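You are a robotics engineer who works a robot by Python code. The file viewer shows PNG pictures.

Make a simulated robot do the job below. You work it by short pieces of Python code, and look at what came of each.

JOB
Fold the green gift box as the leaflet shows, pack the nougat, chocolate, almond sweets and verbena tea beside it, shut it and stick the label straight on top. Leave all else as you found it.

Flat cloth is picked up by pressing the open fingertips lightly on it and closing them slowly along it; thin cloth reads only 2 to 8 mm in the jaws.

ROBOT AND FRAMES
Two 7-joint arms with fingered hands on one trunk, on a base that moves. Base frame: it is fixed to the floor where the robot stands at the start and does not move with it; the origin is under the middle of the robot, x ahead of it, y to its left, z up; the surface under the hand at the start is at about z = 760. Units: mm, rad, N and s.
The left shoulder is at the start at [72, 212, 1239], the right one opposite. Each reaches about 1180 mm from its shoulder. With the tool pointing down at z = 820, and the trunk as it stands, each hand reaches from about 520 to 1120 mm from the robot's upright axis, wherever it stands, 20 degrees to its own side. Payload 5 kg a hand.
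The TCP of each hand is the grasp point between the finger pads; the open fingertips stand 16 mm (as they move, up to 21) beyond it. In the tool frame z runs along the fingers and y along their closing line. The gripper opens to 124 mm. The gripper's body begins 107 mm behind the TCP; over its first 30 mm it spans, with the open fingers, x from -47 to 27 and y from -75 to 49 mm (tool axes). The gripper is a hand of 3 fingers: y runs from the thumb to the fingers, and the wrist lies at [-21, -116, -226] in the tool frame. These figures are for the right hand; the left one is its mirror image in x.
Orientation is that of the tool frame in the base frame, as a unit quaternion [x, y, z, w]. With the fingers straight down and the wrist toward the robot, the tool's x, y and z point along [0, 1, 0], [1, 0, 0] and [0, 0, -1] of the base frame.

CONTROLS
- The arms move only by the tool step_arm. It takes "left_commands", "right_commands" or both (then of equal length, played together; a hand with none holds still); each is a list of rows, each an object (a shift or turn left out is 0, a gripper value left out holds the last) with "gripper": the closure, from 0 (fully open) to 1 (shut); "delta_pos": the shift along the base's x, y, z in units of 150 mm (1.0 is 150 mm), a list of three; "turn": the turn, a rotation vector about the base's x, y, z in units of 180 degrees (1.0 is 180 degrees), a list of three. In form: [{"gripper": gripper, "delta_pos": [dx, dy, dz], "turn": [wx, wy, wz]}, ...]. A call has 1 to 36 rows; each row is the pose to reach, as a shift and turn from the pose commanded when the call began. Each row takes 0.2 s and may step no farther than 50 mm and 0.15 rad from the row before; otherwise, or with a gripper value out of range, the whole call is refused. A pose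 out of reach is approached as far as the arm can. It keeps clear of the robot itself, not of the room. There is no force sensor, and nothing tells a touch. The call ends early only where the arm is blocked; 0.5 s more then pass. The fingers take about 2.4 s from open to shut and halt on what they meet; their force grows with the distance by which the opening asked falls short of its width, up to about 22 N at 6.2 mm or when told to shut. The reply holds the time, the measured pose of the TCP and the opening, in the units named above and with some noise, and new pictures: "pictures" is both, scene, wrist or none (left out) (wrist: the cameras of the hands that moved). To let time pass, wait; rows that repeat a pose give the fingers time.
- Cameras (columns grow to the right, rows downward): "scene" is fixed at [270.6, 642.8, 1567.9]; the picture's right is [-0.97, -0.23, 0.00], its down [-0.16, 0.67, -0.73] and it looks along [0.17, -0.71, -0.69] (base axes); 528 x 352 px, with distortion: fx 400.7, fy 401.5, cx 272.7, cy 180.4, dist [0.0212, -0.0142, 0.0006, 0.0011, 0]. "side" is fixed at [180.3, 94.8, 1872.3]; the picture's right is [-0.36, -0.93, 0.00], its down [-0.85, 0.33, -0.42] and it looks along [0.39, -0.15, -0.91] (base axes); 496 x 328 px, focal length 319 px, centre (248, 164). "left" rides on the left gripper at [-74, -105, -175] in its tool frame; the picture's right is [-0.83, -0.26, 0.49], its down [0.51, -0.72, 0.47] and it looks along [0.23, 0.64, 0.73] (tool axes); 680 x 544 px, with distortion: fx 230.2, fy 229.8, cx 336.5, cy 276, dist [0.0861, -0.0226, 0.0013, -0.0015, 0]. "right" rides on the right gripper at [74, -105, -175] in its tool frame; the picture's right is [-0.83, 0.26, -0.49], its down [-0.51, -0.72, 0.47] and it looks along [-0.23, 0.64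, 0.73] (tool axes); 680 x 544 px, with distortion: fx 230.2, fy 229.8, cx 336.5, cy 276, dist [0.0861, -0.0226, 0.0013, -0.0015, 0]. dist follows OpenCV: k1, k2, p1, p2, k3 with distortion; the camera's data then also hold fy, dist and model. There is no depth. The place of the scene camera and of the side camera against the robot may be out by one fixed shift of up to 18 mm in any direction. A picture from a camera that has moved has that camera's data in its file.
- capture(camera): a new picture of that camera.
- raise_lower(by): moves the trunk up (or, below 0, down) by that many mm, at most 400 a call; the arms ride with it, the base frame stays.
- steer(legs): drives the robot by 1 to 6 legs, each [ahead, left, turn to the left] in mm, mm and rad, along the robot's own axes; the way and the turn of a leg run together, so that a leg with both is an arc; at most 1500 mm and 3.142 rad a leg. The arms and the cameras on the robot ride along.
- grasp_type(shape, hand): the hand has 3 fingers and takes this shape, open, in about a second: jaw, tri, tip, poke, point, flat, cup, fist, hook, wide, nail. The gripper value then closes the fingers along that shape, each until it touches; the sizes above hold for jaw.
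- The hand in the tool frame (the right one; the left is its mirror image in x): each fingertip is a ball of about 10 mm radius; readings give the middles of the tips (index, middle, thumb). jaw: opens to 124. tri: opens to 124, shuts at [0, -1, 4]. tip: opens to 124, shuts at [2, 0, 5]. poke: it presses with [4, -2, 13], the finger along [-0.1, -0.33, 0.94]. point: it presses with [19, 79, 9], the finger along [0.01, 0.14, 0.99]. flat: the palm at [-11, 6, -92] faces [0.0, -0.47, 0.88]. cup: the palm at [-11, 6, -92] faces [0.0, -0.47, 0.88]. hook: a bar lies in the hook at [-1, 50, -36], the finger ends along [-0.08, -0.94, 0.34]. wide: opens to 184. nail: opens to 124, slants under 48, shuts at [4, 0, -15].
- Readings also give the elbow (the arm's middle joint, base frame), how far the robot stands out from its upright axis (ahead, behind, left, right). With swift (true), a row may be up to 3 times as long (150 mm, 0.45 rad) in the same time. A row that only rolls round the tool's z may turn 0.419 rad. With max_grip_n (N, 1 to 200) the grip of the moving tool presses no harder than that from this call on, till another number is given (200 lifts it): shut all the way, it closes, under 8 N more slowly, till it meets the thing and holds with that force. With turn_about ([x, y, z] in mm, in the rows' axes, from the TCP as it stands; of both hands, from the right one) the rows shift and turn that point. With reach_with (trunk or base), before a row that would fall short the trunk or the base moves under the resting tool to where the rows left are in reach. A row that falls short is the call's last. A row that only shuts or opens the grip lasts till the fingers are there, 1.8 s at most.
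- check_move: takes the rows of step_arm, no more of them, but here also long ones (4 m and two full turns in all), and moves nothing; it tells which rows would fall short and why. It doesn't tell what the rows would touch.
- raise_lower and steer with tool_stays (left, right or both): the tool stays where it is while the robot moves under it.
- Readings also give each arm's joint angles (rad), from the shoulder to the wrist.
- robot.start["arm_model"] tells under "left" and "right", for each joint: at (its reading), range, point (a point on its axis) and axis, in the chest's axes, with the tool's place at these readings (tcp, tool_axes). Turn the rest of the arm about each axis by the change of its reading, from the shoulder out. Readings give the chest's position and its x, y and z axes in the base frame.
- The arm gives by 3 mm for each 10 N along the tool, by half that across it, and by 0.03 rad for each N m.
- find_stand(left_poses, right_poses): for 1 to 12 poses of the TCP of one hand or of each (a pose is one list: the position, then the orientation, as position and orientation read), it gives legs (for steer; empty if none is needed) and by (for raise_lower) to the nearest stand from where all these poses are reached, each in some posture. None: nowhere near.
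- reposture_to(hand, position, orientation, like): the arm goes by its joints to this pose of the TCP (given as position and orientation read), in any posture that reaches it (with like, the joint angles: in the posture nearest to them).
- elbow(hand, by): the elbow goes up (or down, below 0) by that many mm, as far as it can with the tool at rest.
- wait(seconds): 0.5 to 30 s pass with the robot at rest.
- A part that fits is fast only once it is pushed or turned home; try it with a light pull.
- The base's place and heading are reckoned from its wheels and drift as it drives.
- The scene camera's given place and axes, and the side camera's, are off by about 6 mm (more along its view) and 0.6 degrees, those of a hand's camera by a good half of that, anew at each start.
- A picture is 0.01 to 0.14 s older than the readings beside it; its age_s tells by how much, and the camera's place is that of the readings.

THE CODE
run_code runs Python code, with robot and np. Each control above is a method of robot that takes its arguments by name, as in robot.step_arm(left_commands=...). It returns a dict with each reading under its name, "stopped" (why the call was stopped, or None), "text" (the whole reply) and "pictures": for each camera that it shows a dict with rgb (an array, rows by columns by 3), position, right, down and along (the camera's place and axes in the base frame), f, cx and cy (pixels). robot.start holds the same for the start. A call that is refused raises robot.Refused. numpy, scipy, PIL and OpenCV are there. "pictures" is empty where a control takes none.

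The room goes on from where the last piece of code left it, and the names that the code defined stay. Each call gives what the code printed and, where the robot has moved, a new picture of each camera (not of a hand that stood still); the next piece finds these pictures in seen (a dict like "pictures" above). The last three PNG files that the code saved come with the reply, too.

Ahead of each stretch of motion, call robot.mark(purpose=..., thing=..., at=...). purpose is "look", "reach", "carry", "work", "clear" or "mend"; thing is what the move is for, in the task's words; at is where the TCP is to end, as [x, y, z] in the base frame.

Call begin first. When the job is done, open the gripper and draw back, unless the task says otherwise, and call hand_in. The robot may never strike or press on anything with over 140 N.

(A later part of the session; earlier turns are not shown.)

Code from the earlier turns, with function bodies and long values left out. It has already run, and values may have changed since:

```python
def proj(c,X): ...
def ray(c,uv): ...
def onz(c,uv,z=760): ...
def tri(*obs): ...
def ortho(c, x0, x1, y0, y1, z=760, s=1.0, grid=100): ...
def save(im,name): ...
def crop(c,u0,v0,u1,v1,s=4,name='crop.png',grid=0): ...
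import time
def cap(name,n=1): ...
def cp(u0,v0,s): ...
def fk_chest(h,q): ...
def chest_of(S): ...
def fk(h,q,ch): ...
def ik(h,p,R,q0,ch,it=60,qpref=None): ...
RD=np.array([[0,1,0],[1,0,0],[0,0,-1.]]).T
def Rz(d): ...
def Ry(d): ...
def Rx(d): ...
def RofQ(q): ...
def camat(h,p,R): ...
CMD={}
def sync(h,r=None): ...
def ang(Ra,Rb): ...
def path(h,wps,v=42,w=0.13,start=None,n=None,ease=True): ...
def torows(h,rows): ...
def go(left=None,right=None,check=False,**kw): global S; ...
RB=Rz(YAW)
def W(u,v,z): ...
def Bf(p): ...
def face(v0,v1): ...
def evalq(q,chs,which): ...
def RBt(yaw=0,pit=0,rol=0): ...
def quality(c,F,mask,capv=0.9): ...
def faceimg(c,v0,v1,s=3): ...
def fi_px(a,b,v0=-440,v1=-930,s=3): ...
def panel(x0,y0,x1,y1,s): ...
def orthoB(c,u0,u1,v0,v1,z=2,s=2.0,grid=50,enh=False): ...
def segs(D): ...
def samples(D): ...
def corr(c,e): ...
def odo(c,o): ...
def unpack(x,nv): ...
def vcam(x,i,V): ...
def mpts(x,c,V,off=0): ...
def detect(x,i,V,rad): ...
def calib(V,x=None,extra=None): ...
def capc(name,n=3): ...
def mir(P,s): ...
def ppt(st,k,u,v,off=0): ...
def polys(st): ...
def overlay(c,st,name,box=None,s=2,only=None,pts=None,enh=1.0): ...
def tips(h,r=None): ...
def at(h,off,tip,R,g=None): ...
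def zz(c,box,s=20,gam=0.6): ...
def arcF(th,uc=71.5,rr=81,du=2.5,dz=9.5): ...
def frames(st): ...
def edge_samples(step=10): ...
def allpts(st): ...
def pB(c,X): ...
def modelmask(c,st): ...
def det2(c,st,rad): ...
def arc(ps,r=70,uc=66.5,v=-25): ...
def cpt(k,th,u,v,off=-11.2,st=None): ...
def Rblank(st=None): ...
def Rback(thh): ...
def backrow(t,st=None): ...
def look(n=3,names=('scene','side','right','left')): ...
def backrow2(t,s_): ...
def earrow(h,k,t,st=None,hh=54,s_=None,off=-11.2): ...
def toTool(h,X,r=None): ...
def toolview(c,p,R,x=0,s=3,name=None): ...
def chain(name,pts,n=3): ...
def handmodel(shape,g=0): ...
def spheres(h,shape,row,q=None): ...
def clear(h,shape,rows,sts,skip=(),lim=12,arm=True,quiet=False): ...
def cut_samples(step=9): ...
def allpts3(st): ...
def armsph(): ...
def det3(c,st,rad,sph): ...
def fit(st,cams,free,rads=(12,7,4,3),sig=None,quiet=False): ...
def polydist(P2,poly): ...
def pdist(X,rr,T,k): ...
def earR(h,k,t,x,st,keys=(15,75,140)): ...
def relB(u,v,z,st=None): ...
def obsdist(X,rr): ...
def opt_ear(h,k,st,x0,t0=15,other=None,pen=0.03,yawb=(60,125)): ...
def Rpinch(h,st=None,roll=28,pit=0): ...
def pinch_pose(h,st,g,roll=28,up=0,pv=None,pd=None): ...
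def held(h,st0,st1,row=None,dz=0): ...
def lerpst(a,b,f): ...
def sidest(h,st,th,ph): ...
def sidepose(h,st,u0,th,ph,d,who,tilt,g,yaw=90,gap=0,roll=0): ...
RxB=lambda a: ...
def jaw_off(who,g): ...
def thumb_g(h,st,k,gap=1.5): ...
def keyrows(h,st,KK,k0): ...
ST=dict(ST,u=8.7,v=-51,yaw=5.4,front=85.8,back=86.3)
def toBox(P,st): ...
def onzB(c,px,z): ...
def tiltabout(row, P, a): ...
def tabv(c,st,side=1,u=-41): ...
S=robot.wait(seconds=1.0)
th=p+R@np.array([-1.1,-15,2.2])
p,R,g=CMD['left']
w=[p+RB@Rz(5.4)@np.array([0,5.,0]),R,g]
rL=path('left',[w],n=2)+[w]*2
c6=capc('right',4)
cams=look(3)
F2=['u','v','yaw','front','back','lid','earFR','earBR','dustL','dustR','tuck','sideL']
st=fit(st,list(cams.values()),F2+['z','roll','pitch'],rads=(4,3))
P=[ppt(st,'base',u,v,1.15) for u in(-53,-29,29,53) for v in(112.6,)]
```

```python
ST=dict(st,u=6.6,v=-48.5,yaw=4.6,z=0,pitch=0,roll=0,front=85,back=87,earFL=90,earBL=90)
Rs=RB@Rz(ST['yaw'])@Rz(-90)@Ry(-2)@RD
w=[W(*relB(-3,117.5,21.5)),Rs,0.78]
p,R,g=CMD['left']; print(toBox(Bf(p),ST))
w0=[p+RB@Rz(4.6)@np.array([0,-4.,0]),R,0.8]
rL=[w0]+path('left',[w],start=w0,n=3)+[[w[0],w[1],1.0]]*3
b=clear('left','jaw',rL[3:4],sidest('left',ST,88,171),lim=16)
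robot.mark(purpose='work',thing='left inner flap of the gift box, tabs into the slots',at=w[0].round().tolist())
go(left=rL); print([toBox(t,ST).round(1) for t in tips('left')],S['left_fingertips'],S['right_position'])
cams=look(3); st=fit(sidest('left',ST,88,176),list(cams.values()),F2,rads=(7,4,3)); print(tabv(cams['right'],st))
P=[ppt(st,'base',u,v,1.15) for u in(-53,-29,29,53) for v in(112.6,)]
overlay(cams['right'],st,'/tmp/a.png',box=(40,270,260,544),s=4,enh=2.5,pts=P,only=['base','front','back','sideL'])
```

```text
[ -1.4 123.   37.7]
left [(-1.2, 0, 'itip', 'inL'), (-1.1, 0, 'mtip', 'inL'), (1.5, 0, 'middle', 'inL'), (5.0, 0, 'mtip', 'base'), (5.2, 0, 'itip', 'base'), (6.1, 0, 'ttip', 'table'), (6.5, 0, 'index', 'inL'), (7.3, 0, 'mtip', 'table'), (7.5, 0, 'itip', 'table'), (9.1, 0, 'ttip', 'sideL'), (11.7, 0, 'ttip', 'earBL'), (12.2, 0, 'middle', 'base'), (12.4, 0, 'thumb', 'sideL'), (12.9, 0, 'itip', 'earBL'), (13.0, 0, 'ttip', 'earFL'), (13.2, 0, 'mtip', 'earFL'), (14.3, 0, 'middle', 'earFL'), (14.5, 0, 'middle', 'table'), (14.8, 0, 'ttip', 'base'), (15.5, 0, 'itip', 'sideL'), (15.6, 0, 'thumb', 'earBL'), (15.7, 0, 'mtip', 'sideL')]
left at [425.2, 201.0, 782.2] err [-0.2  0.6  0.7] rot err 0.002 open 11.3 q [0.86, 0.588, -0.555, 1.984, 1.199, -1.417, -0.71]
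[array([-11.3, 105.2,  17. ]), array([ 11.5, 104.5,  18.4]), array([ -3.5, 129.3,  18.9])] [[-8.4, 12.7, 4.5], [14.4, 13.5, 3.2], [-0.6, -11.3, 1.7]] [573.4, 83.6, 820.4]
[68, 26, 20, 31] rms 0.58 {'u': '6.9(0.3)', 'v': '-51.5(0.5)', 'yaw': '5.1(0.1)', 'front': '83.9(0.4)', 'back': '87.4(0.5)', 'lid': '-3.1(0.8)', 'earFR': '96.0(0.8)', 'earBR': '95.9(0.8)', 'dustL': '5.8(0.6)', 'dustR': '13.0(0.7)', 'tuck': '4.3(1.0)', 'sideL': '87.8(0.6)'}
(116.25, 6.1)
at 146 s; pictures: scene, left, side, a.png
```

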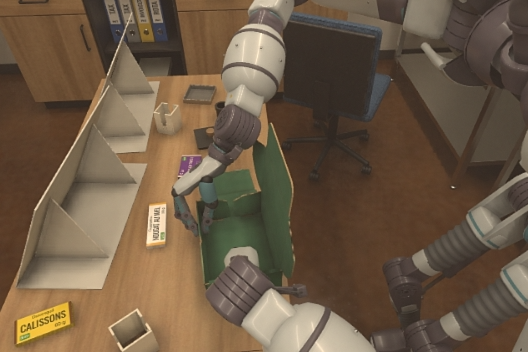

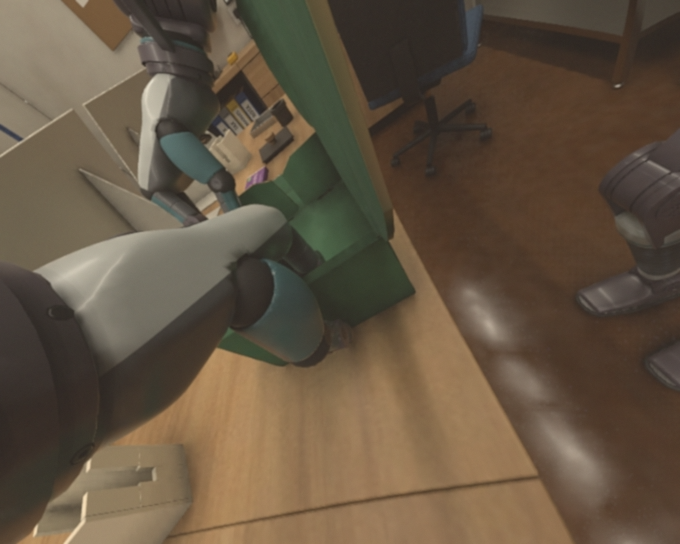

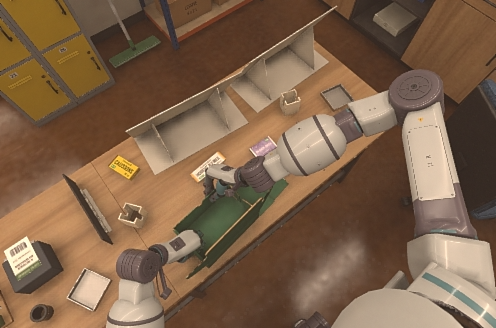

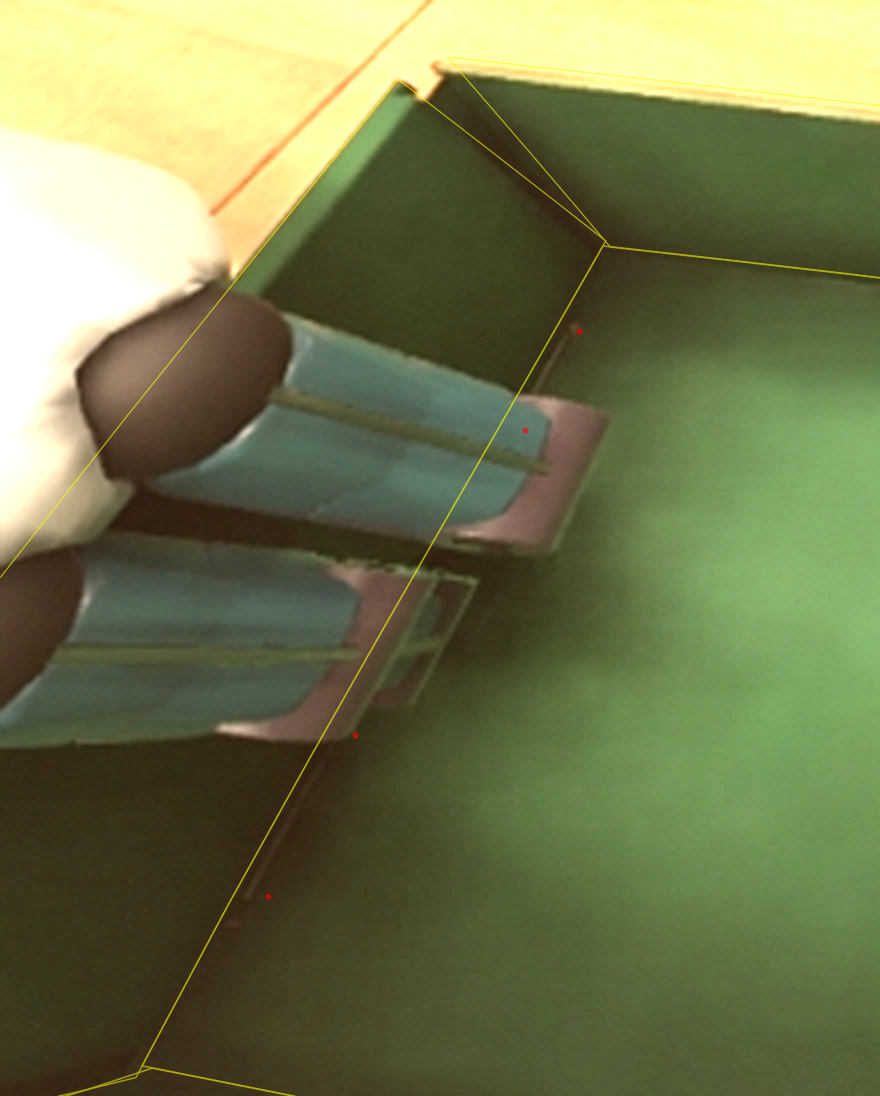

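```python
ST=dict(st,sideL=89,topL=90,inL=90)
p,R,g=CMD['left']
up=[W(*relB(12,120,112)),RB@Rz(ST['yaw'])@Rz(-88)@Ry(-6)@RD,0.55]
w0=[p,R,0.78]
rL=[w0]+path('left',[[W(*relB(2,118.5,60)),R,0.66],up],start=w0,v=36)
b=clear('left','jaw',rL,ST,lim=20,skip=[('*',k) for k in('earFL','earBL','base','table')])
robot.mark(purpose='clear',thing='left side wall of the gift box',at=up[0].round().tolist())
go(left=rL)
cams=look(3); st=fit(ST,list(cams.values()),F2,rads=(7,4,3)); print(tabv(cams['right'],st))
P=[ppt(st,'base',u,v,1.15) for u in(-53,-29,29,53) for v in(112.6,)]
overlay(cams['right'],st,'/tmp/a.png',box=(40,270,260,544),s=4,enh=2.5,pts=P,only=['base','front','back','sideL']);overlay(cams['left'],st,'/tmp/b.png',box=(200,150,500,450),s=4,enh=1.8)
```

```text
left [(6.1, 0, 'itip', 'inL'), (6.6, 0, 'mtip', 'inL'), (7.8, 0, 'middle', 'inL'), (10.2, 0, 'index', 'inL'), (12.1, 0, 'itip', 'sideL'), (12.4, 0, 'ttip', 'sideL'), (12.6, 0, 'mtip', 'sideL'), (13.8, 0, 'middle', 'sideL'), (16.0, 0, 'thumb', 'sideL'), (16.2, 0, 'index', 'sideL'), (18.4, 0, 'ttip', 'inL'), (20.0, 0, 'index', 'topL'), (20.0, 2, 'thumb', 'topL')]
left at [438.8, 204.9, 873.4] err [ 0.4 -1.   1.4] rot err 0.003 open 53.0 q [0.939, 0.581, -0.475, 2.042, 1.29, -1.48, -0.593]
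[50, 37, 17, 89] rms 0.71 {'u': '7.5(0.3)', 'v': '-50.2(0.3)', 'yaw': '4.9(0.1)', 'front': '84.8(0.5)', 'back': '87.1(0.5)', 'lid': '-2.7(0.8)', 'earFR': '94.9(0.7)', 'earBR': '95.5(0.7)', 'dustL': '4.9(0.5)', 'dustR': '11.5(0.7)', 'tuck': '2.1(0.9)', 'sideL': '87.3(0.4)'}
(112.75, 10.9)
at 149 s; pictures: scene, left, side, a.png, b.png
```

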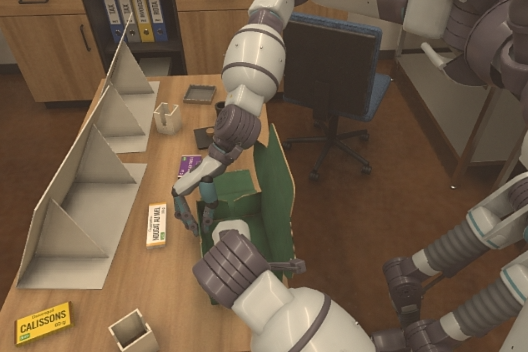

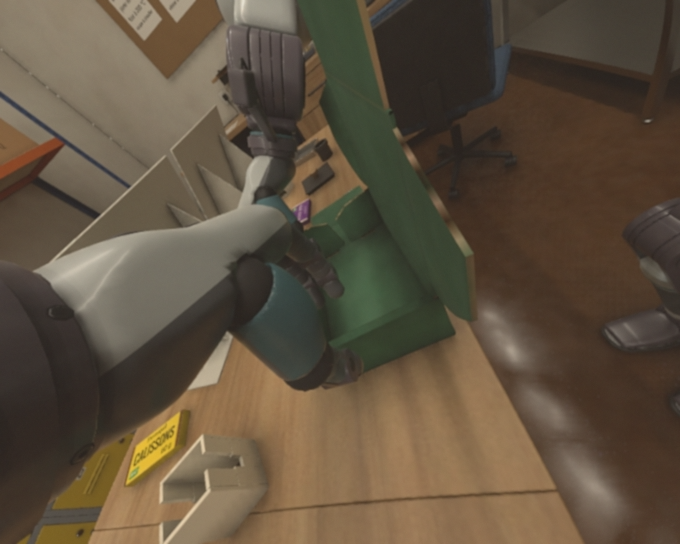

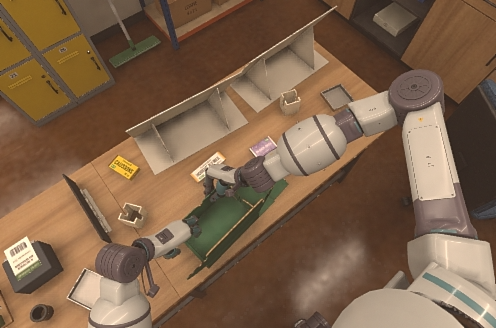

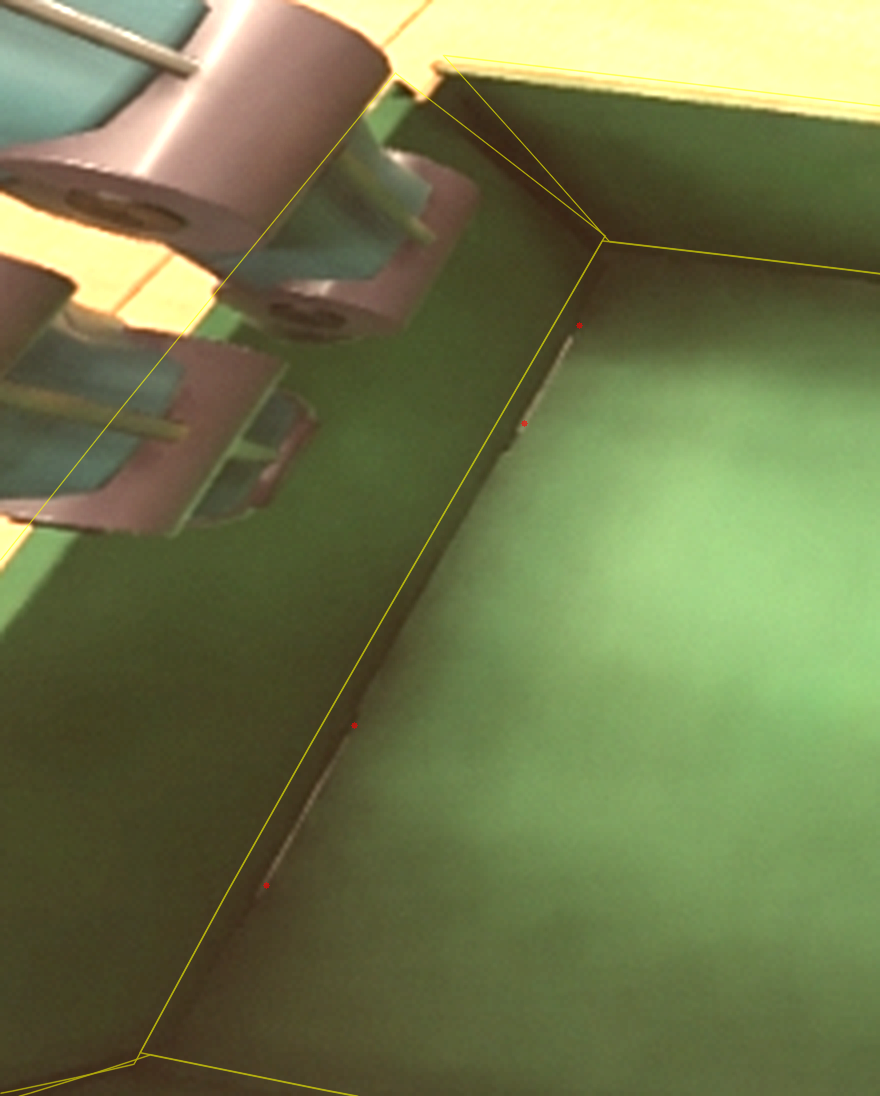

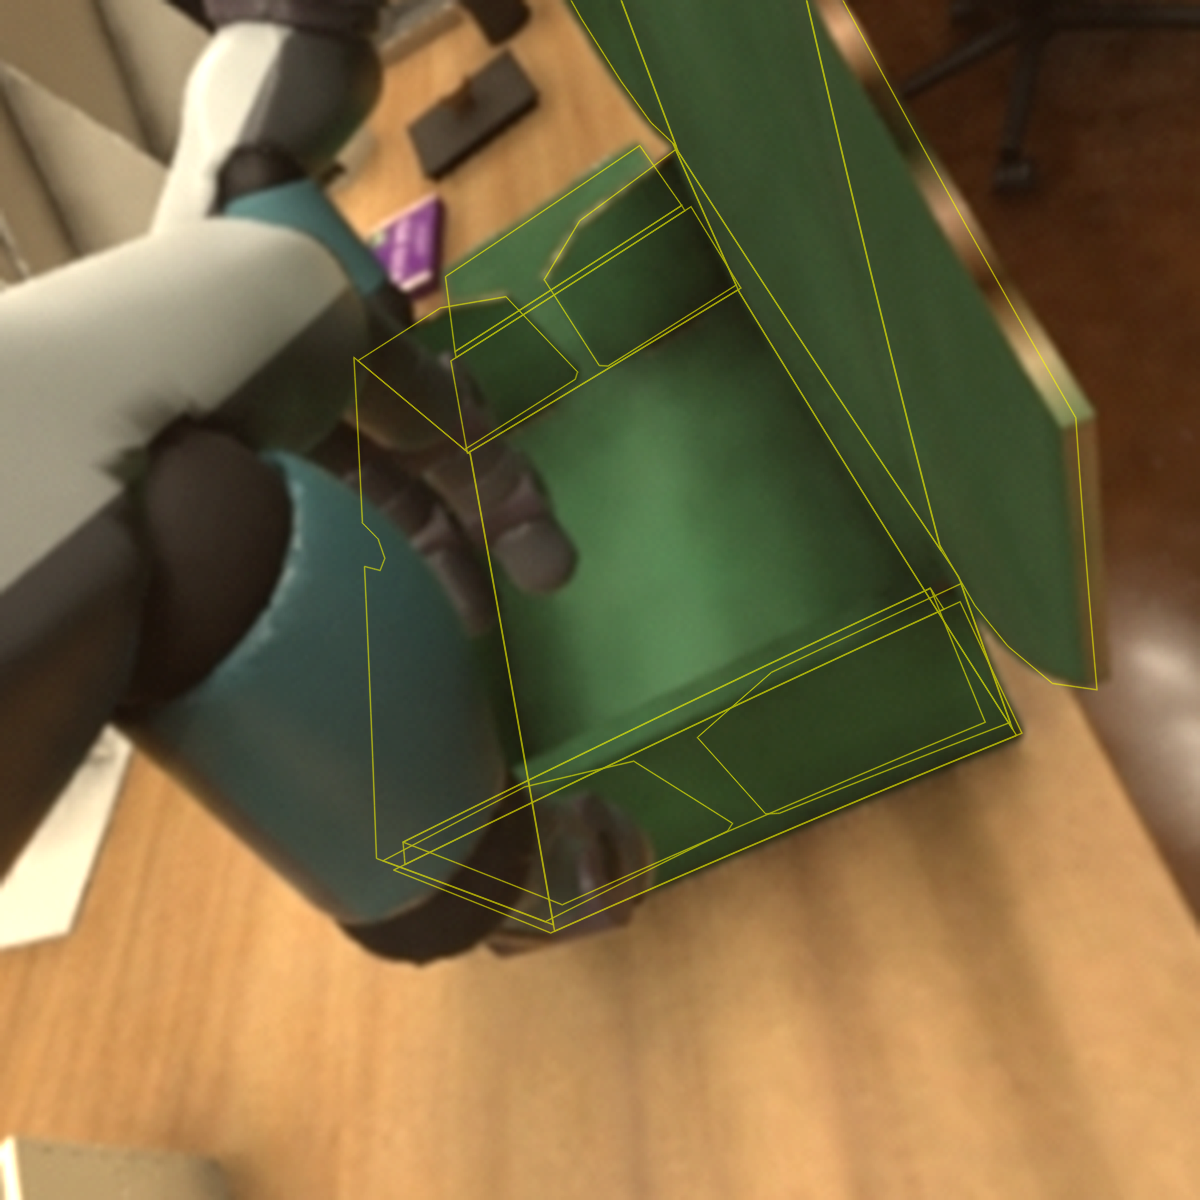

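```python
ST=dict(st,sideL=88,topL=91,inL=90)
Lp=[W(*relB(3,118.8,66)),RB@Rz(ST['yaw'])@Rz(-90)@Ry(-2)@RD,0.7]
rL=path('left',[Lp],n=3)+[[Lp[0],Lp[1],1.0]]
clear('left','jaw',rL[:3],ST,lim=20)
STn=dict(ST,u=12,v=25,yaw=0)
def heldb(h,st0,st1,row=None,dz=0):
    p,R,g=row or CMD[h]; R0,t0=frames(st0)['base']; R1,t1=frames(st1)['base']
    D=R1@R0.T; return [W(*(D@(Bf(p)-t0)+t1+[0,0,dz])),RB@D@RB.T@R,g]
p,R,g=CMD['right']
Rt=RBt(90,-40)
Rpre=at('right',jaw_off('t',.6),(STn['u']+14,STn['v']-291-32,30),Rt,.6)
wp=[(p+[0,0,4],R,0.72),(p+RB@np.array([4,-22,55.]),R,0.6),(W(95,-170,150),RB@Rz(30)@Rx(25)@Ry(-8)@RD,0.6),(W(55,-255,115),RB@Rz(68)@Rx(8)@Ry(-28)@RD,0.6),Rpre]
rR=path('right',wp[:1],n=2)+path('right',wp[1:],start=wp[0])
n=len(rR); print(n)
rL2=[[Lp[0],Lp[1],1.0]]*5+path('left',[heldb('left',ST,STn,[Lp[0],Lp[1],1.0],dz=0.5)],start=[Lp[0],Lp[1],1.0],n=6); rL2+=[rL2[-1]]*(n-len(rL2))
sts=[ST]*5+[lerpst(ST,STn,f) for f in np.arange(1,7)/6]+[STn]*(n-11)
clear('right','jaw',rR[2:],sts[2:],lim=30)
q=np.array(S['right_joint angles'])
for r in rR[::3]+rR[-1:]:
    q,ep,er,pts=ik('right',r[0],r[1],q,chest_of(S),it=10); print(q.round(2),round(ep,1),Bf(pts[3]).round())
_=go(right=rR,check=True)
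```

```text
left [(13.7, 2, 'ttip', 'sideL'), (15.0, 2, 'itip', 'inL'), (15.3, 2, 'mtip', 'inL'), (16.1, 2, 'thumb', 'sideL'), (16.4, 2, 'middle', 'inL'), (16.6, 2, 'itip', 'earBL'), (16.6, 2, 'thumb', 'topL'), (16.7, 1, 'ttip', 'topL'), (16.8, 2, 'mtip', 'earFL'), (17.8, 2, 'middle', 'earFL'), (18.3, 2, 'middle', 'topL'), (18.5, 2, 'index', 'inL'), (18.5, 2, 'index', 'topL'), (18.5, 2, 'ttip', 'earFL'), (18.9, 1, 'itip', 'topL'), (19.1, 1, 'mtip', 'topL'), (19.3, 2, 'ttip', 'inL'), (19.5, 2, 'ttip', 'earBL')]
18
right [(16.6, 0, 'mtip', 'front'), (17.2, 0, 'middle', 'front'), (19.4, 15, 'ttip', 'table'), (19.9, 0, 'itip', 'front'), (20.3, 0, 'ttip', 'front'), (26.8, 0, 'thumb', 'front'), (27.9, 15, 'thumb', 'table')]
[ 2.   0.9 -2.1  2.   0.6 -0.7  2. ] 0.0 [-182. -564.  461.]
[ 2.2  0.9 -2.1  2.1  0.7 -0.6  1.8] 0.0 [-206. -585.  505.]
[ 2.5  0.9 -2.5  2.   1.  -0.2  1.3] 0.0 [-228. -590.  573.]
[ 2.5  1.  -2.5  1.9  0.   0.2  1.9] 0.0 [-260. -614.  564.]
[ 2.2  1.2 -2.3  1.9 -0.1  0.5  1.6] 0.0 [-312. -650.  492.]
[ 2.   1.2 -2.1  1.7 -0.   0.9  1.1] 0.0 [-305. -646.  445.]
[ 1.9  1.1 -2.   1.6  0.   1.1  1. ] 0.0 [-283. -632.  421.]
every row is in reach
right fingertips at the last pose, as now bent (base frame): [[559.0, -107.0, 814.0], [582.0, -97.0, 816.0], [572.0, -117.0, 806.0]]
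at 149 s; pictures: scene, side
```

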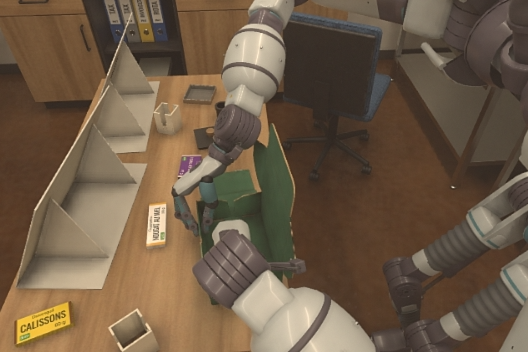

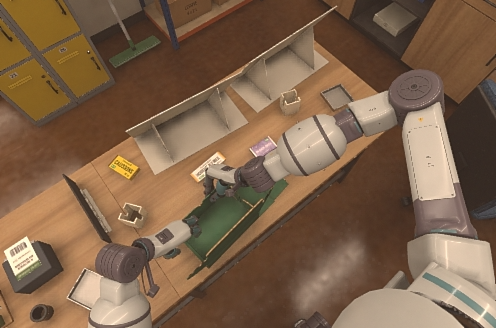

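```python
robot.mark(purpose='reach',thing='left side wall of the gift box, to hold the box',at=Lp[0].round().tolist())
go(left=rL); print(S['left_fingertips'])
Lg=[Lp[0],Lp[1],1.0]
Ls=heldb('left',ST,STn,Lg,dz=0.5); Ld=heldb('left',ST,STn,Lg,dz=-3.5)
def rollabout(row,st,v,a):
    P=W(*relB(0,v,0,st)); Rb=RB@Rz(st['yaw']); D=Rb@Rx(a)@Rb.T
    return [P+D@(row[0]-P),D@row[1],row[2]]
Lr=rollabout(Ld,STn,121,-6.0); print(Bf(Ld[0]),Bf(Lr[0]))
rL2=[Lg]*5+path('left',[Ls],start=Lg,n=6)+path('left',[Ld],start=Ls,n=2)+path('left',[Lr],start=Ld,n=3); rL2+=[rL2[-1]]*(n-len(rL2))
robot.mark(purpose='reach',thing='right side panel of the gift box',at=Rpre[0].round().tolist())
go(left=rL2,right=rR); print(S['left_fingertips'],tips('right'))
cams=look(3)
F3=['u','v','yaw','front','back','lid','earFR','earBR','dustL','dustR','tuck','sideL','sideR','roll','z','pitch']
st=fit(dict(STn,roll=-5,z=10),list(cams.values()),F3,rads=(16,12,7,4)); st=fit(st,list(cams.values()),F3,rads=(7,4,3))
overlay(cams['right'],st,'/tmp/a.png'); overlay(cams['scene'],st,'/tmp/c.png',box=(130,100,350,352),s=4)
```

```text
left at [431.5, 201.8, 825.1] err [ 0.4 -0.7 -0.9] rot err 0.003 open 5.7 q [0.918, 0.583, -0.539, 2.014, 1.229, -1.473, -0.649]
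[[-8.6, 9.5, 5.2], [16.1, 11.5, 5.2], [0.0, -14.2, 3.0]]
[ 15.  143.8  62.5] [ 15.  150.3  62.4]
left at [418.7, 284.3, 824.1] err [ 1.5 -0.3  1.7] rot err 0.006 open 5.4 q [0.855, 0.677, -0.403, 1.913, 1.454, -1.464, -0.92]
right at [571.5, -110.4, 816.3] err [ 0.7 -0.9  0.7] rot err 0.007 open 50.2 q [1.234, 1.14, -1.19, 1.546, 2.747, -1.121, -1.883]
[[-8.6, 9.5, 5.2], [15.5, 11.2, 4.7], [0.5, -12.9, 2.3]] [[  18.2 -244.5   74.7]
 [  41.8 -243.7   75.1]
 [  26.7 -298.4   30. ]]
[89, 65, 43, 54] rms 0.64 {'u': '13.8(0.4)', 'v': '30.7(0.5)', 'yaw': '0.5(0.1)', 'front': '83.0(0.5)', 'back': '85.3(0.6)', 'lid': '-0.5(0.8)', 'earFR': '97.3(1.0)', 'earBR': '96.6(1.1)', 'dustL': '7.2(0.6)', 'dustR': '16.2(0.6)', 'tuck': '3.2(1.0)', 'sideL': '96.9(8.5)', 'sideR': '-0.1(0.4)', 'roll': '-0.2(0.2)', 'z': '-2.1(0.6)', 'pitch': '-0.2(0.3)'}
[95, 65, 40, 59] rms 0.63 {'u': '13.9(0.3)', 'v': '30.7(0.5)', 'yaw': '0.5(0.1)', 'front': '83.0(0.4)', 'back': '86.3(0.7)', 'lid': '-2.1(0.8)', 'earFR': '97.7(0.9)', 'earBR': '96.3(1.1)', 'dustL': '6.6(0.5)', 'dustR': '15.6(0.6)', 'tuck': '3.7(0.9)', 'sideL': '102.1(9.7)', 'sideR': '-0.2(0.4)', 'roll': '-0.3(0.2)', 'z': '-2.1(0.6)', 'pitch': '-0.2(0.3)'}
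at 157 s; pictures: scene, right, left, side, a.png, c.png
```

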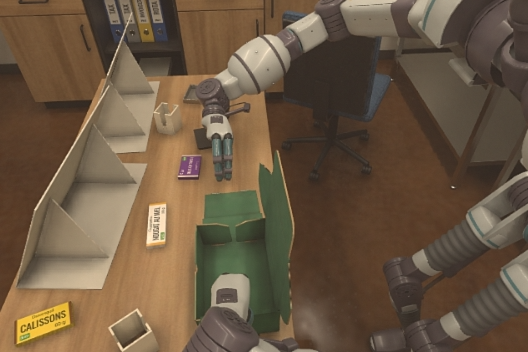

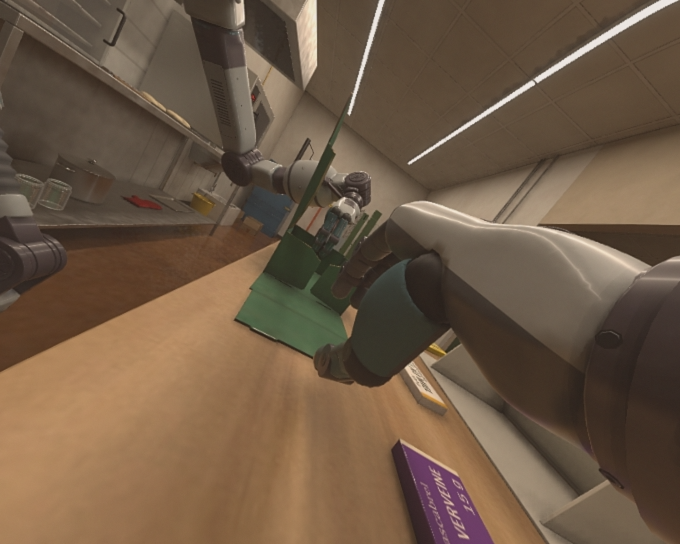

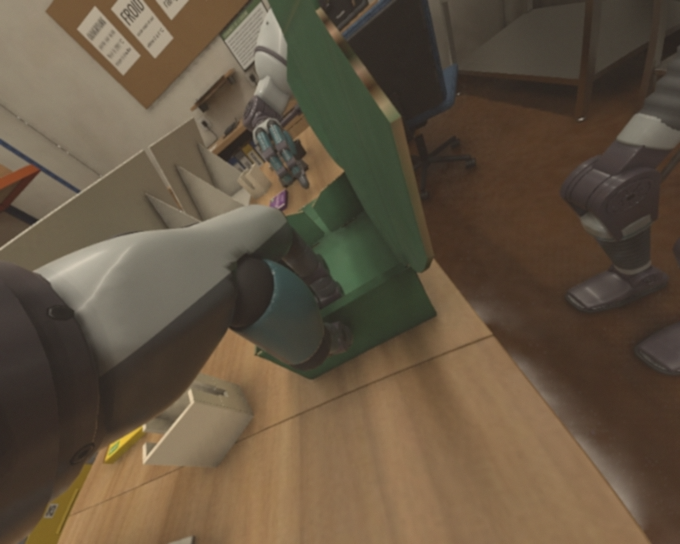

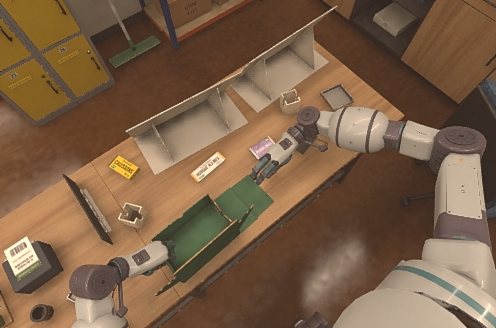

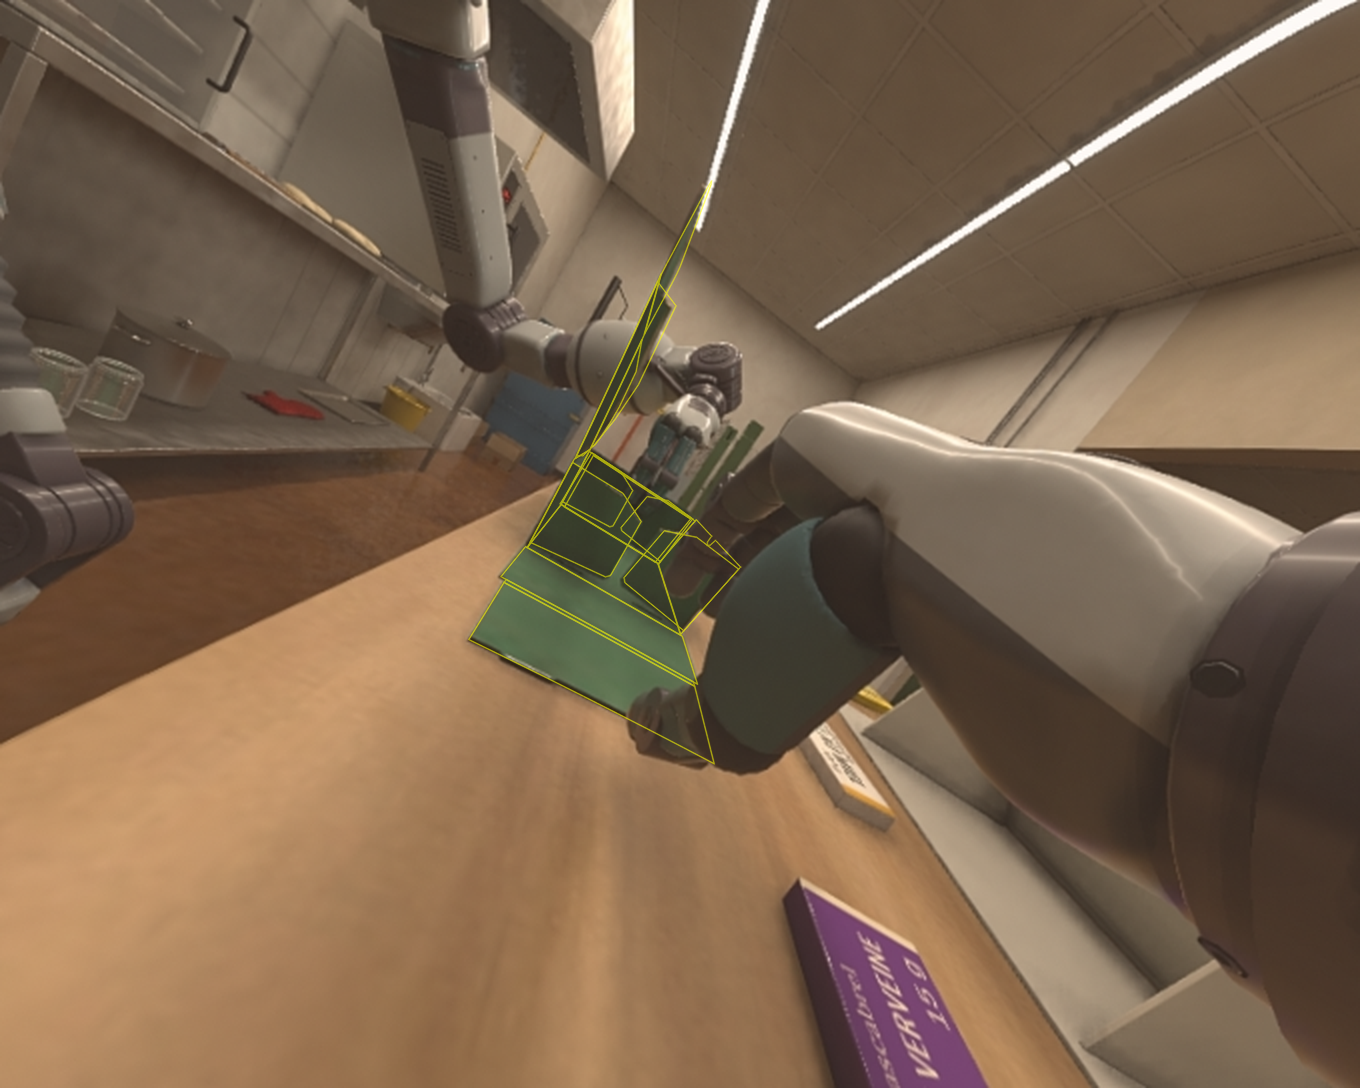

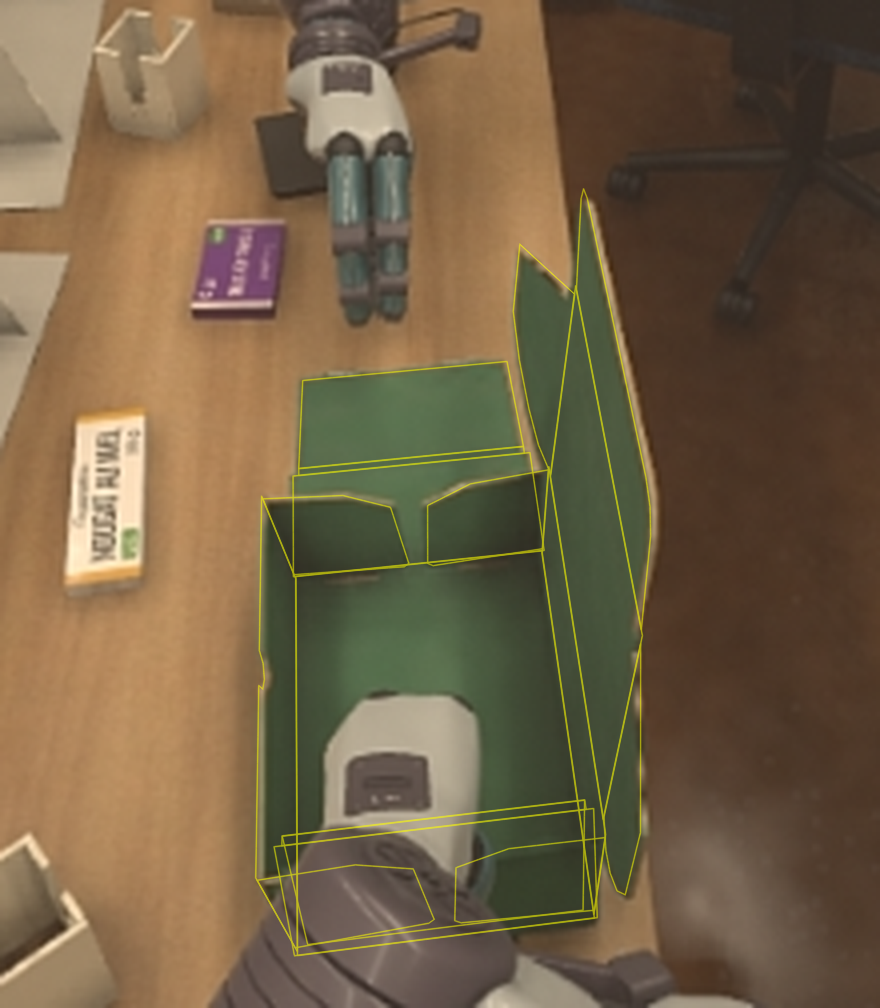

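```python
ST=dict(st,sideL=88,roll=0,z=0,pitch=0)
L0=[x for x in CMD['left']]
Ld=[L0[0]+[0,0,-4.5],L0[1],1.0]
Lr=rollabout(Ld,ST,121,-6.5); print(Bf(Ld[0]),Bf(Lr[0]))
rL=path('left',[Ld],n=2)+path('left',[Lr],start=Ld,n=3)
robot.mark(purpose='work',thing='gift box, tipped to get under its right side panel',at=Lr[0].round().tolist())
go(left=rL); print(S['left_fingertips'])
cams=look(3)
F3=['u','v','yaw','front','back','lid','earFR','earBR','dustL','dustR','tuck','sideR','roll','z','pitch']
st=fit(dict(ST,roll=-3,z=6),list(cams.values()),F3,rads=(20,14,9,5)); st=fit(st,list(cams.values()),F3,rads=(7,4,3))
overlay(cams['right'],st,'/tmp/a.png',box=(200,70,420,400),s=3); overlay(cams['scene'],st,'/tmp/c.png',box=(130,100,350,352),s=4)
```

```text
[ 15.  150.3  57.9] [ 14.9 156.9  57.7]
left at [415.8, 289.9, 823.2] err [ 0.9 -0.9  5.5] rot err 0.007 open 5.3 q [0.805, 0.677, -0.342, 1.878, 1.555, -1.431, -1.011]
[[-7.4, 10.5, 4.1], [15.5, 11.2, 4.7], [0.4, -13.0, 1.8]]
[93, 67, 53, 47] rms 0.62 {'u': '14.2(0.3)', 'v': '31.7(0.5)', 'yaw': '0.5(0.1)', 'front': '83.4(0.4)', 'back': '85.8(0.5)', 'lid': '-0.5(0.6)', 'earFR': '95.1(0.8)', 'earBR': '95.6(1.1)', 'dustL': '5.6(0.5)', 'dustR': '13.3(0.5)', 'tuck': '1.0(0.7)', 'sideR': '0.2(0.4)', 'roll': '-5.5(0.2)', 'z': '8.5(0.5)', 'pitch': '-0.0(0.3)'}
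[94, 67, 52, 41] rms 0.58 {'u': '14.2(0.3)', 'v': '31.8(0.5)', 'yaw': '0.5(0.1)', 'front': '83.2(0.4)', 'back': '85.8(0.5)', 'lid': '-0.7(0.6)', 'earFR': '95.0(0.8)', 'earBR': '95.8(1.1)', 'dustL': '5.6(0.5)', 'dustR': '13.4(0.5)', 'tuck': '1.5(0.8)', 'sideR': '0.2(0.4)', 'roll': '-5.4(0.3)', 'z': '8.7(0.6)', 'pitch': '-0.1(0.3)'}
at 158 s; pictures: scene, left, side, a.png, c.png
```

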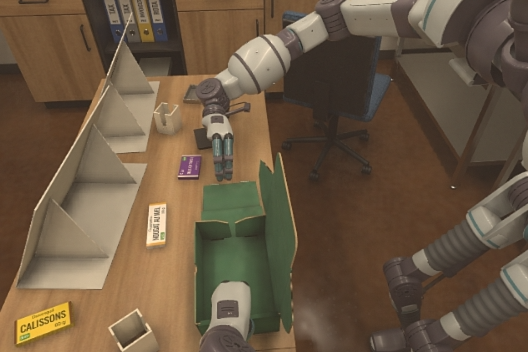

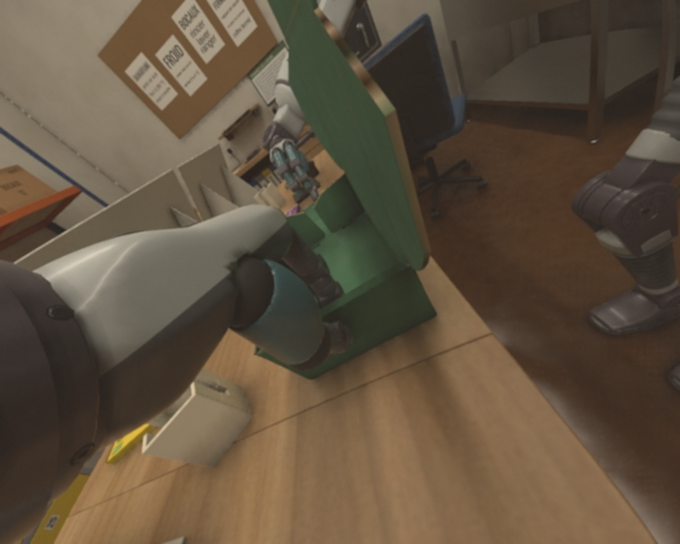

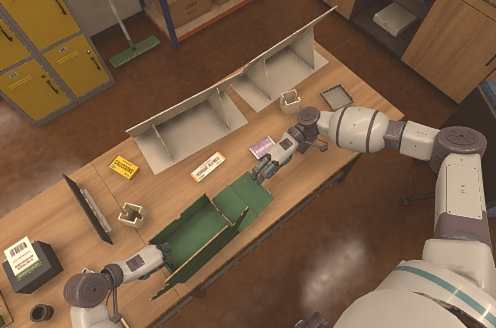

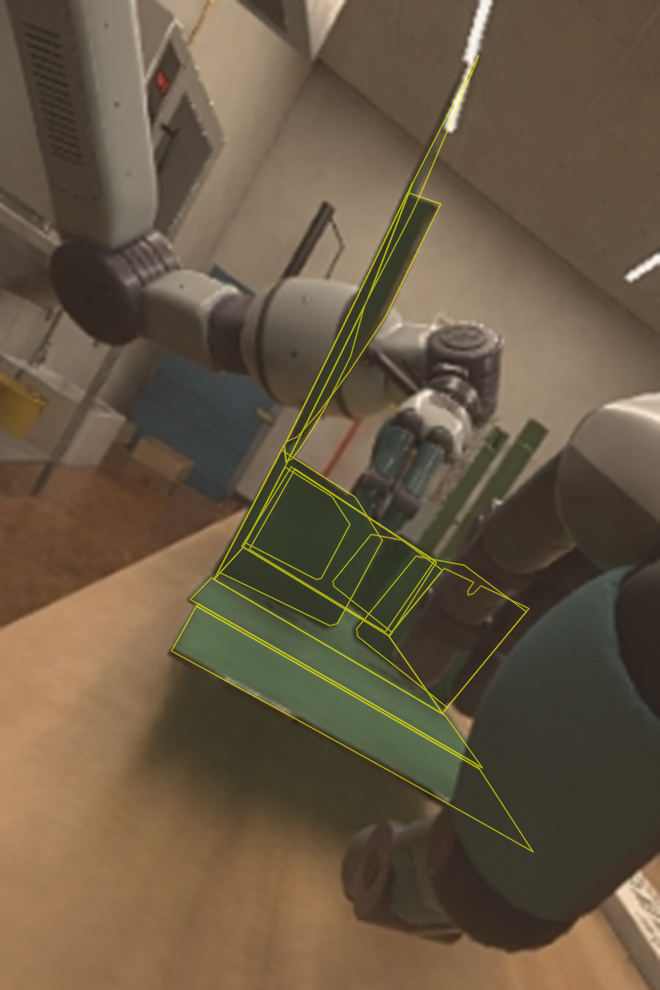

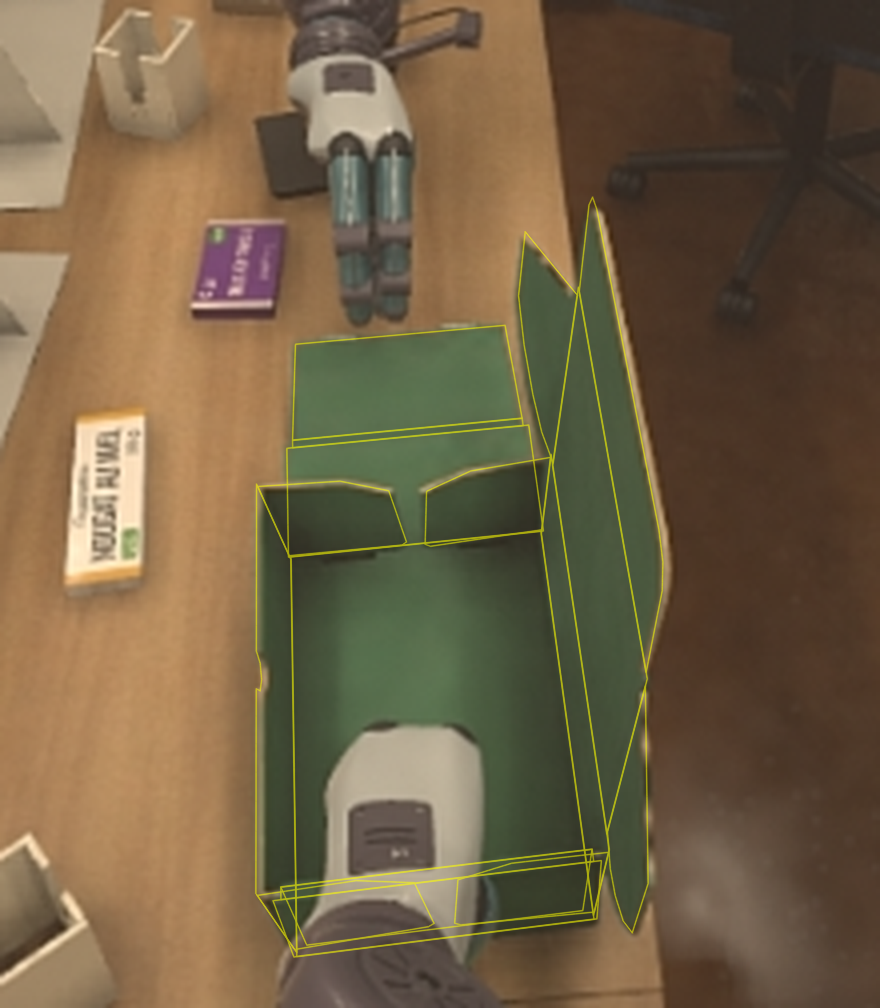

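```python
STl=st
STq=dict(st,roll=0,z=0,pitch=0,v=30.7,sideR=0)
E=ppt(STl,'inR',-34,-(205+73)); print(E,ppt(STl,'inR',-34,-288.5))
Rt=RBt(90+STl['yaw'],-40); G=.6
zt=E[2]-20
r0=path('right',[at('right',jaw_off('t',G),(E[0]+10,E[1]-30,zt+3),Rt,G),at('right',jaw_off('t',G),(E[0],E[1]-12,zt),Rt,G),at('right',jaw_off('t',G),(E[0],E[1],zt),Rt,G)],n=5)
clear('right','jaw',r0,STl,lim=16)
KA=[(-35,15,3,64,'t',40,.6),(-37,30,4,60,'t',40,.6),(-40,44,5,56,'t',40,.55),(-52,56,6,54,'t',40,.55),(-54,66,8,53,'t',40,.55),(-48,76,9,52,'t',40,.55),(-34,86,12,51,'t',40,.55),(-22,90,26,49,'t',40,.55),(-12,90,46,46,'t',40,.55)]
KBr=[(-9,90,54,45,'t',40,.72),(-6,90,60,44,'t',40,.93),(-3,90,64,72,'f',22,.93),(0,90,74,70,'f',8,.7),(2,90,88,68,'f',3,.46),(4,90,100,67,'f',6,.40),(6,90,116,66,'f',12,.46),(8,90,136,66,'f',9,.56),(8,90,156,67,'f',4,.73),(8,90,179,68,'f',0,.93)]
rows=[sidepose('right',STq,*k) for k in KA+KBr]; sts=[sidest('right',STq,k[1],k[2]) for k in KA+KBr]
for r,s,k in zip(rows,sts,KA+KBr):
    b=clear('right','jaw',[r],s,lim=20,quiet=True,skip=[('*',x) for x in('inR','topR','sideR','earFR','earBR')]); print(k,Bf(r[0]).round(),sorted([(d,*kk) for kk,(d,i) in b.items()])[:4])
q=np.array(S['right_joint angles'])
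for r in rows[::2]:
    q,ep,er,pts=ik('right',r[0],r[1],q,chest_of(S),it=10); print(q.round(2),round(ep,1),Bf(pts[3]).round())
_=go(right=r0+rows,check=True)
```

```text
[ -17.3 -245.2   36.7] [ -17.2 -255.6   37.7]
right [(-5.4, 4, 'thumb', 'inR'), (6.0, 3, 'ttip', 'table'), (7.3, 4, 'ttip', 'inR'), (14.5, 3, 'thumb', 'table')]
(-35, 15, 3, 64, 't', 40, 0.6) [ -19. -211.   58.] []
(-37, 30, 4, 60, 't', 40, 0.6) [ -21. -194.   94.] []
(-40, 44, 5, 56, 't', 40, 0.55) [ -24. -168.  123.] [(11.3, 'index', 'dustR'), (13.6, 'itip', 'dustR')]
(-52, 56, 6, 54, 't', 40, 0.55) [ -36. -145.  141.] [(3.8, 'index', 'dustR'), (9.0, 'itip', 'dustR')]
(-54, 66, 8, 53, 't', 40, 0.55) [ -38. -122.  154.] [(8.3, 'index', 'dustR'), (9.0, 'ttip', 'dustR'), (9.9, 'thumb', 'dustR'), (13.4, 'itip', 'dustR')]
(-48, 76, 9, 52, 't', 40, 0.55) [-33. -98. 162.] [(7.7, 'thumb', 'dustR'), (14.9, 'ttip', 'dustR'), (19.5, 'index', 'dustR')]
(-34, 86, 12, 51, 't', 40, 0.55) [-19. -72. 165.] [(19.8, 'thumb', 'dustR')]
(-22, 90, 26, 49, 't', 40, 0.55) [ -7. -50. 163.] []
(-12, 90, 46, 46, 't', 40, 0.55) [  3. -36. 154.] []
(-9, 90, 54, 45, 't', 40, 0.72) [  6. -39. 143.] []
(-6, 90, 60, 44, 't', 40, 0.93) [  9. -47. 132.] []
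(-3, 90, 64, 72, 'f', 22, 0.93) [  8. -44. 128.] []
(0, 90, 74, 70, 'f', 8, 0.7) [ 11. -53. 118.] []
(2, 90, 88, 68, 'f', 3, 0.46) [ 14. -64. 103.] []
(4, 90, 100, 67, 'f', 6, 0.4) [ 16. -67.  87.] []
(6, 90, 116, 66, 'f', 12, 0.46) [ 18. -66.  64.] []
(8, 90, 136, 66, 'f', 9, 0.56) [ 20. -69.  47.] []
(8, 90, 156, 67, 'f', 4, 0.73) [ 20. -74.  33.] [(17.0, 'ttip', 'table'), (17.1, 'ttip', 'base'), (17.9, 'mtip', 'base'), (18.2, 'itip', 'base')]
(8, 90, 179, 68, 'f', 0, 0.93) [ 20. -85.  23.] [(5.8, 'mtip', 'base'), (5.9, 'itip', 'base'), (8.1, 'mtip', 'table'), (8.2, 'itip', 'table')]
[ 1.2  1.2 -1.2  1.7  2.7 -1.  -1.9] 0.0 [-354. -641.  325.]
[ 1.3  1.2 -1.2  1.9  2.7 -0.9 -1.7] 0.0 [-349. -645.  344.]
[ 1.3  1.2 -1.2  2.   2.6 -0.8 -1.6] 0.0 [-339. -642.  347.]
[ 1.4  1.1 -1.3  2.   2.6 -0.7 -1.5] 0.0 [-299. -620.  334.]
[ 1.4  1.  -1.3  1.9  2.5 -0.7 -1.5] 0.0 [-267. -595.  317.]
[ 1.4  1.  -1.3  1.9  2.5 -0.7 -1.5] 0.0 [-271. -593.  308.]
[ 1.9  0.9 -1.7  2.   1.9 -0.7 -0.8] 0.0 [-189. -567.  427.]
[ 1.9  0.9 -1.8  1.9  1.9 -0.7 -0.8] 0.0 [-189. -566.  419.]
[ 1.8  0.9 -1.7  1.9  1.9 -0.7 -0.9] 0.0 [-195. -566.  390.]
[ 1.9  0.8 -1.9  1.9  1.8 -0.7 -0.8] 0.0 [-176. -551.  408.]
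every row is in reach
right fingertips at the last pose, as now bent (base frame): [[482.0, 94.0, 778.0], [503.0, 103.0, 778.0], [514.0, 31.0, 779.0]]
at 158 s; pictures: scene, side
```

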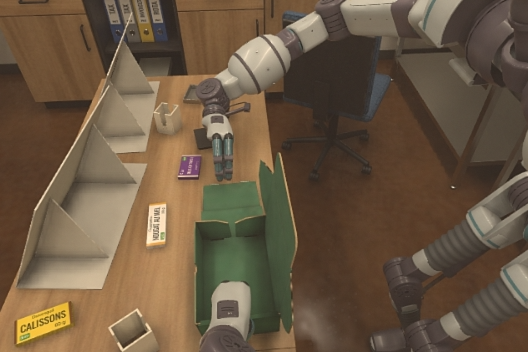

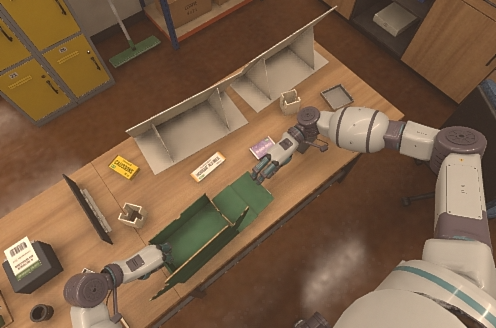

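```python
KA1=[(-35,17,3,64,'t',40,.6),(-37,32,4,60,'t',40,.6),(-42,50,5,55,'t',40,.55)]
wp=[sidepose('right',STq,*k) for k in KA1]
r1=path('right',wp[:1],start=r0[-1],n=3); r1+=path('right',wp[1:],start=wp[0],v=22)
Lflat=[Ld[0]+RB@np.array([0,-0.5,0.]),RB@Rz(0.3)@Rz(-90)@Ry(-4)@RD,1.0]
rL=[list(CMD['left'])]*(len(r0)+1)+path('left',[Lflat],n=3); rL+=[rL[-1]]*(len(r0)+len(r1)-len(rL))
print(len(rL),len(r0+r1))
robot.mark(purpose='work',thing='right side wall of the gift box',at=r1[-1][0].round().tolist())
go(left=rL,right=r0+r1); print(tips('right'))
cams=look(3)
F4=['u','v','yaw','front','back','lid','earFR','earBR','dustL','dustR','tuck','sideR','topR','inR']
st=fit(sidest('right',STq,50,5),list(cams.values()),F4,rads=(16,12,7,4),sig={'topR':3,'inR':3}); st=fit(st,list(cams.values()),F4+['roll','z','pitch'],rads=(7,4,3),sig={'topR':3,'inR':3})
overlay(cams['right'],st,'/tmp/a.png',box=(160,40,440,440),s=3); overlay(cams['left'],st,'/tmp/b.png',box=(200,50,500,400),s=3)
T=frames(st); print((tips('right')-T['inR'][1])@T['inR'][0])
```

```text
13 13
left at [418.8, 283.4, 822.6] err [ 1.4 -0.7  4.7] rot err 0.003 open 6.4 q [0.89, 0.681, -0.442, 1.927, 1.405, -1.492, -0.869]
right at [482.2, -18.9, 893.0] err [-0.5 -0.3  0.7] rot err 0.005 open 56.5 q [1.112, 1.152, -0.981, 1.913, 2.555, -0.883, -1.587]
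[[ -35.1 -125.4  152.8]
 [ -11.8 -124.3  153.6]
 [ -25.1 -185.3  104.4]]
[59, 48, 3, 51] rms 0.66 {'u': '13.5(0.4)', 'v': '30.3(0.4)', 'yaw': '0.4(0.1)', 'front': '82.6(0.4)', 'back': '86.6(1.4)', 'lid': '-1.5(2.1)', 'earFR': '96.6(1.5)', 'earBR': '94.9(1.3)', 'dustL': '3.9(0.9)', 'dustR': '13.3(1.0)', 'tuck': '-0.6(1.5)', 'sideR': '50.1(1.6)', 'topR': '1.8(2.6)', 'inR': '2.0(2.6)'}
[57, 50, 3, 61] rms 0.58 {'u': '13.1(0.5)', 'v': '30.7(0.6)', 'yaw': '0.4(0.1)', 'front': '83.0(0.4)', 'back': '85.0(0.9)', 'lid': '0.2(1.4)', 'earFR': '98.3(1.6)', 'earBR': '95.2(1.2)', 'dustL': '6.1(0.7)', 'dustR': '14.1(0.8)', 'tuck': '1.2(2.2)', 'sideR': '45.2(1.5)', 'topR': '5.1(2.6)', 'inR': '5.5(2.5)', 'roll': '-1.3(0.2)', 'z': '2.3(0.7)', 'pitch': '-0.3(0.4)'}
[[ -50.1 -263.7   65. ]
 [ -26.8 -264.    66.3]
 [ -40.3 -255.7  -11.6]]
at 161 s; pictures: scene, right, left, side, a.png, b.png
```

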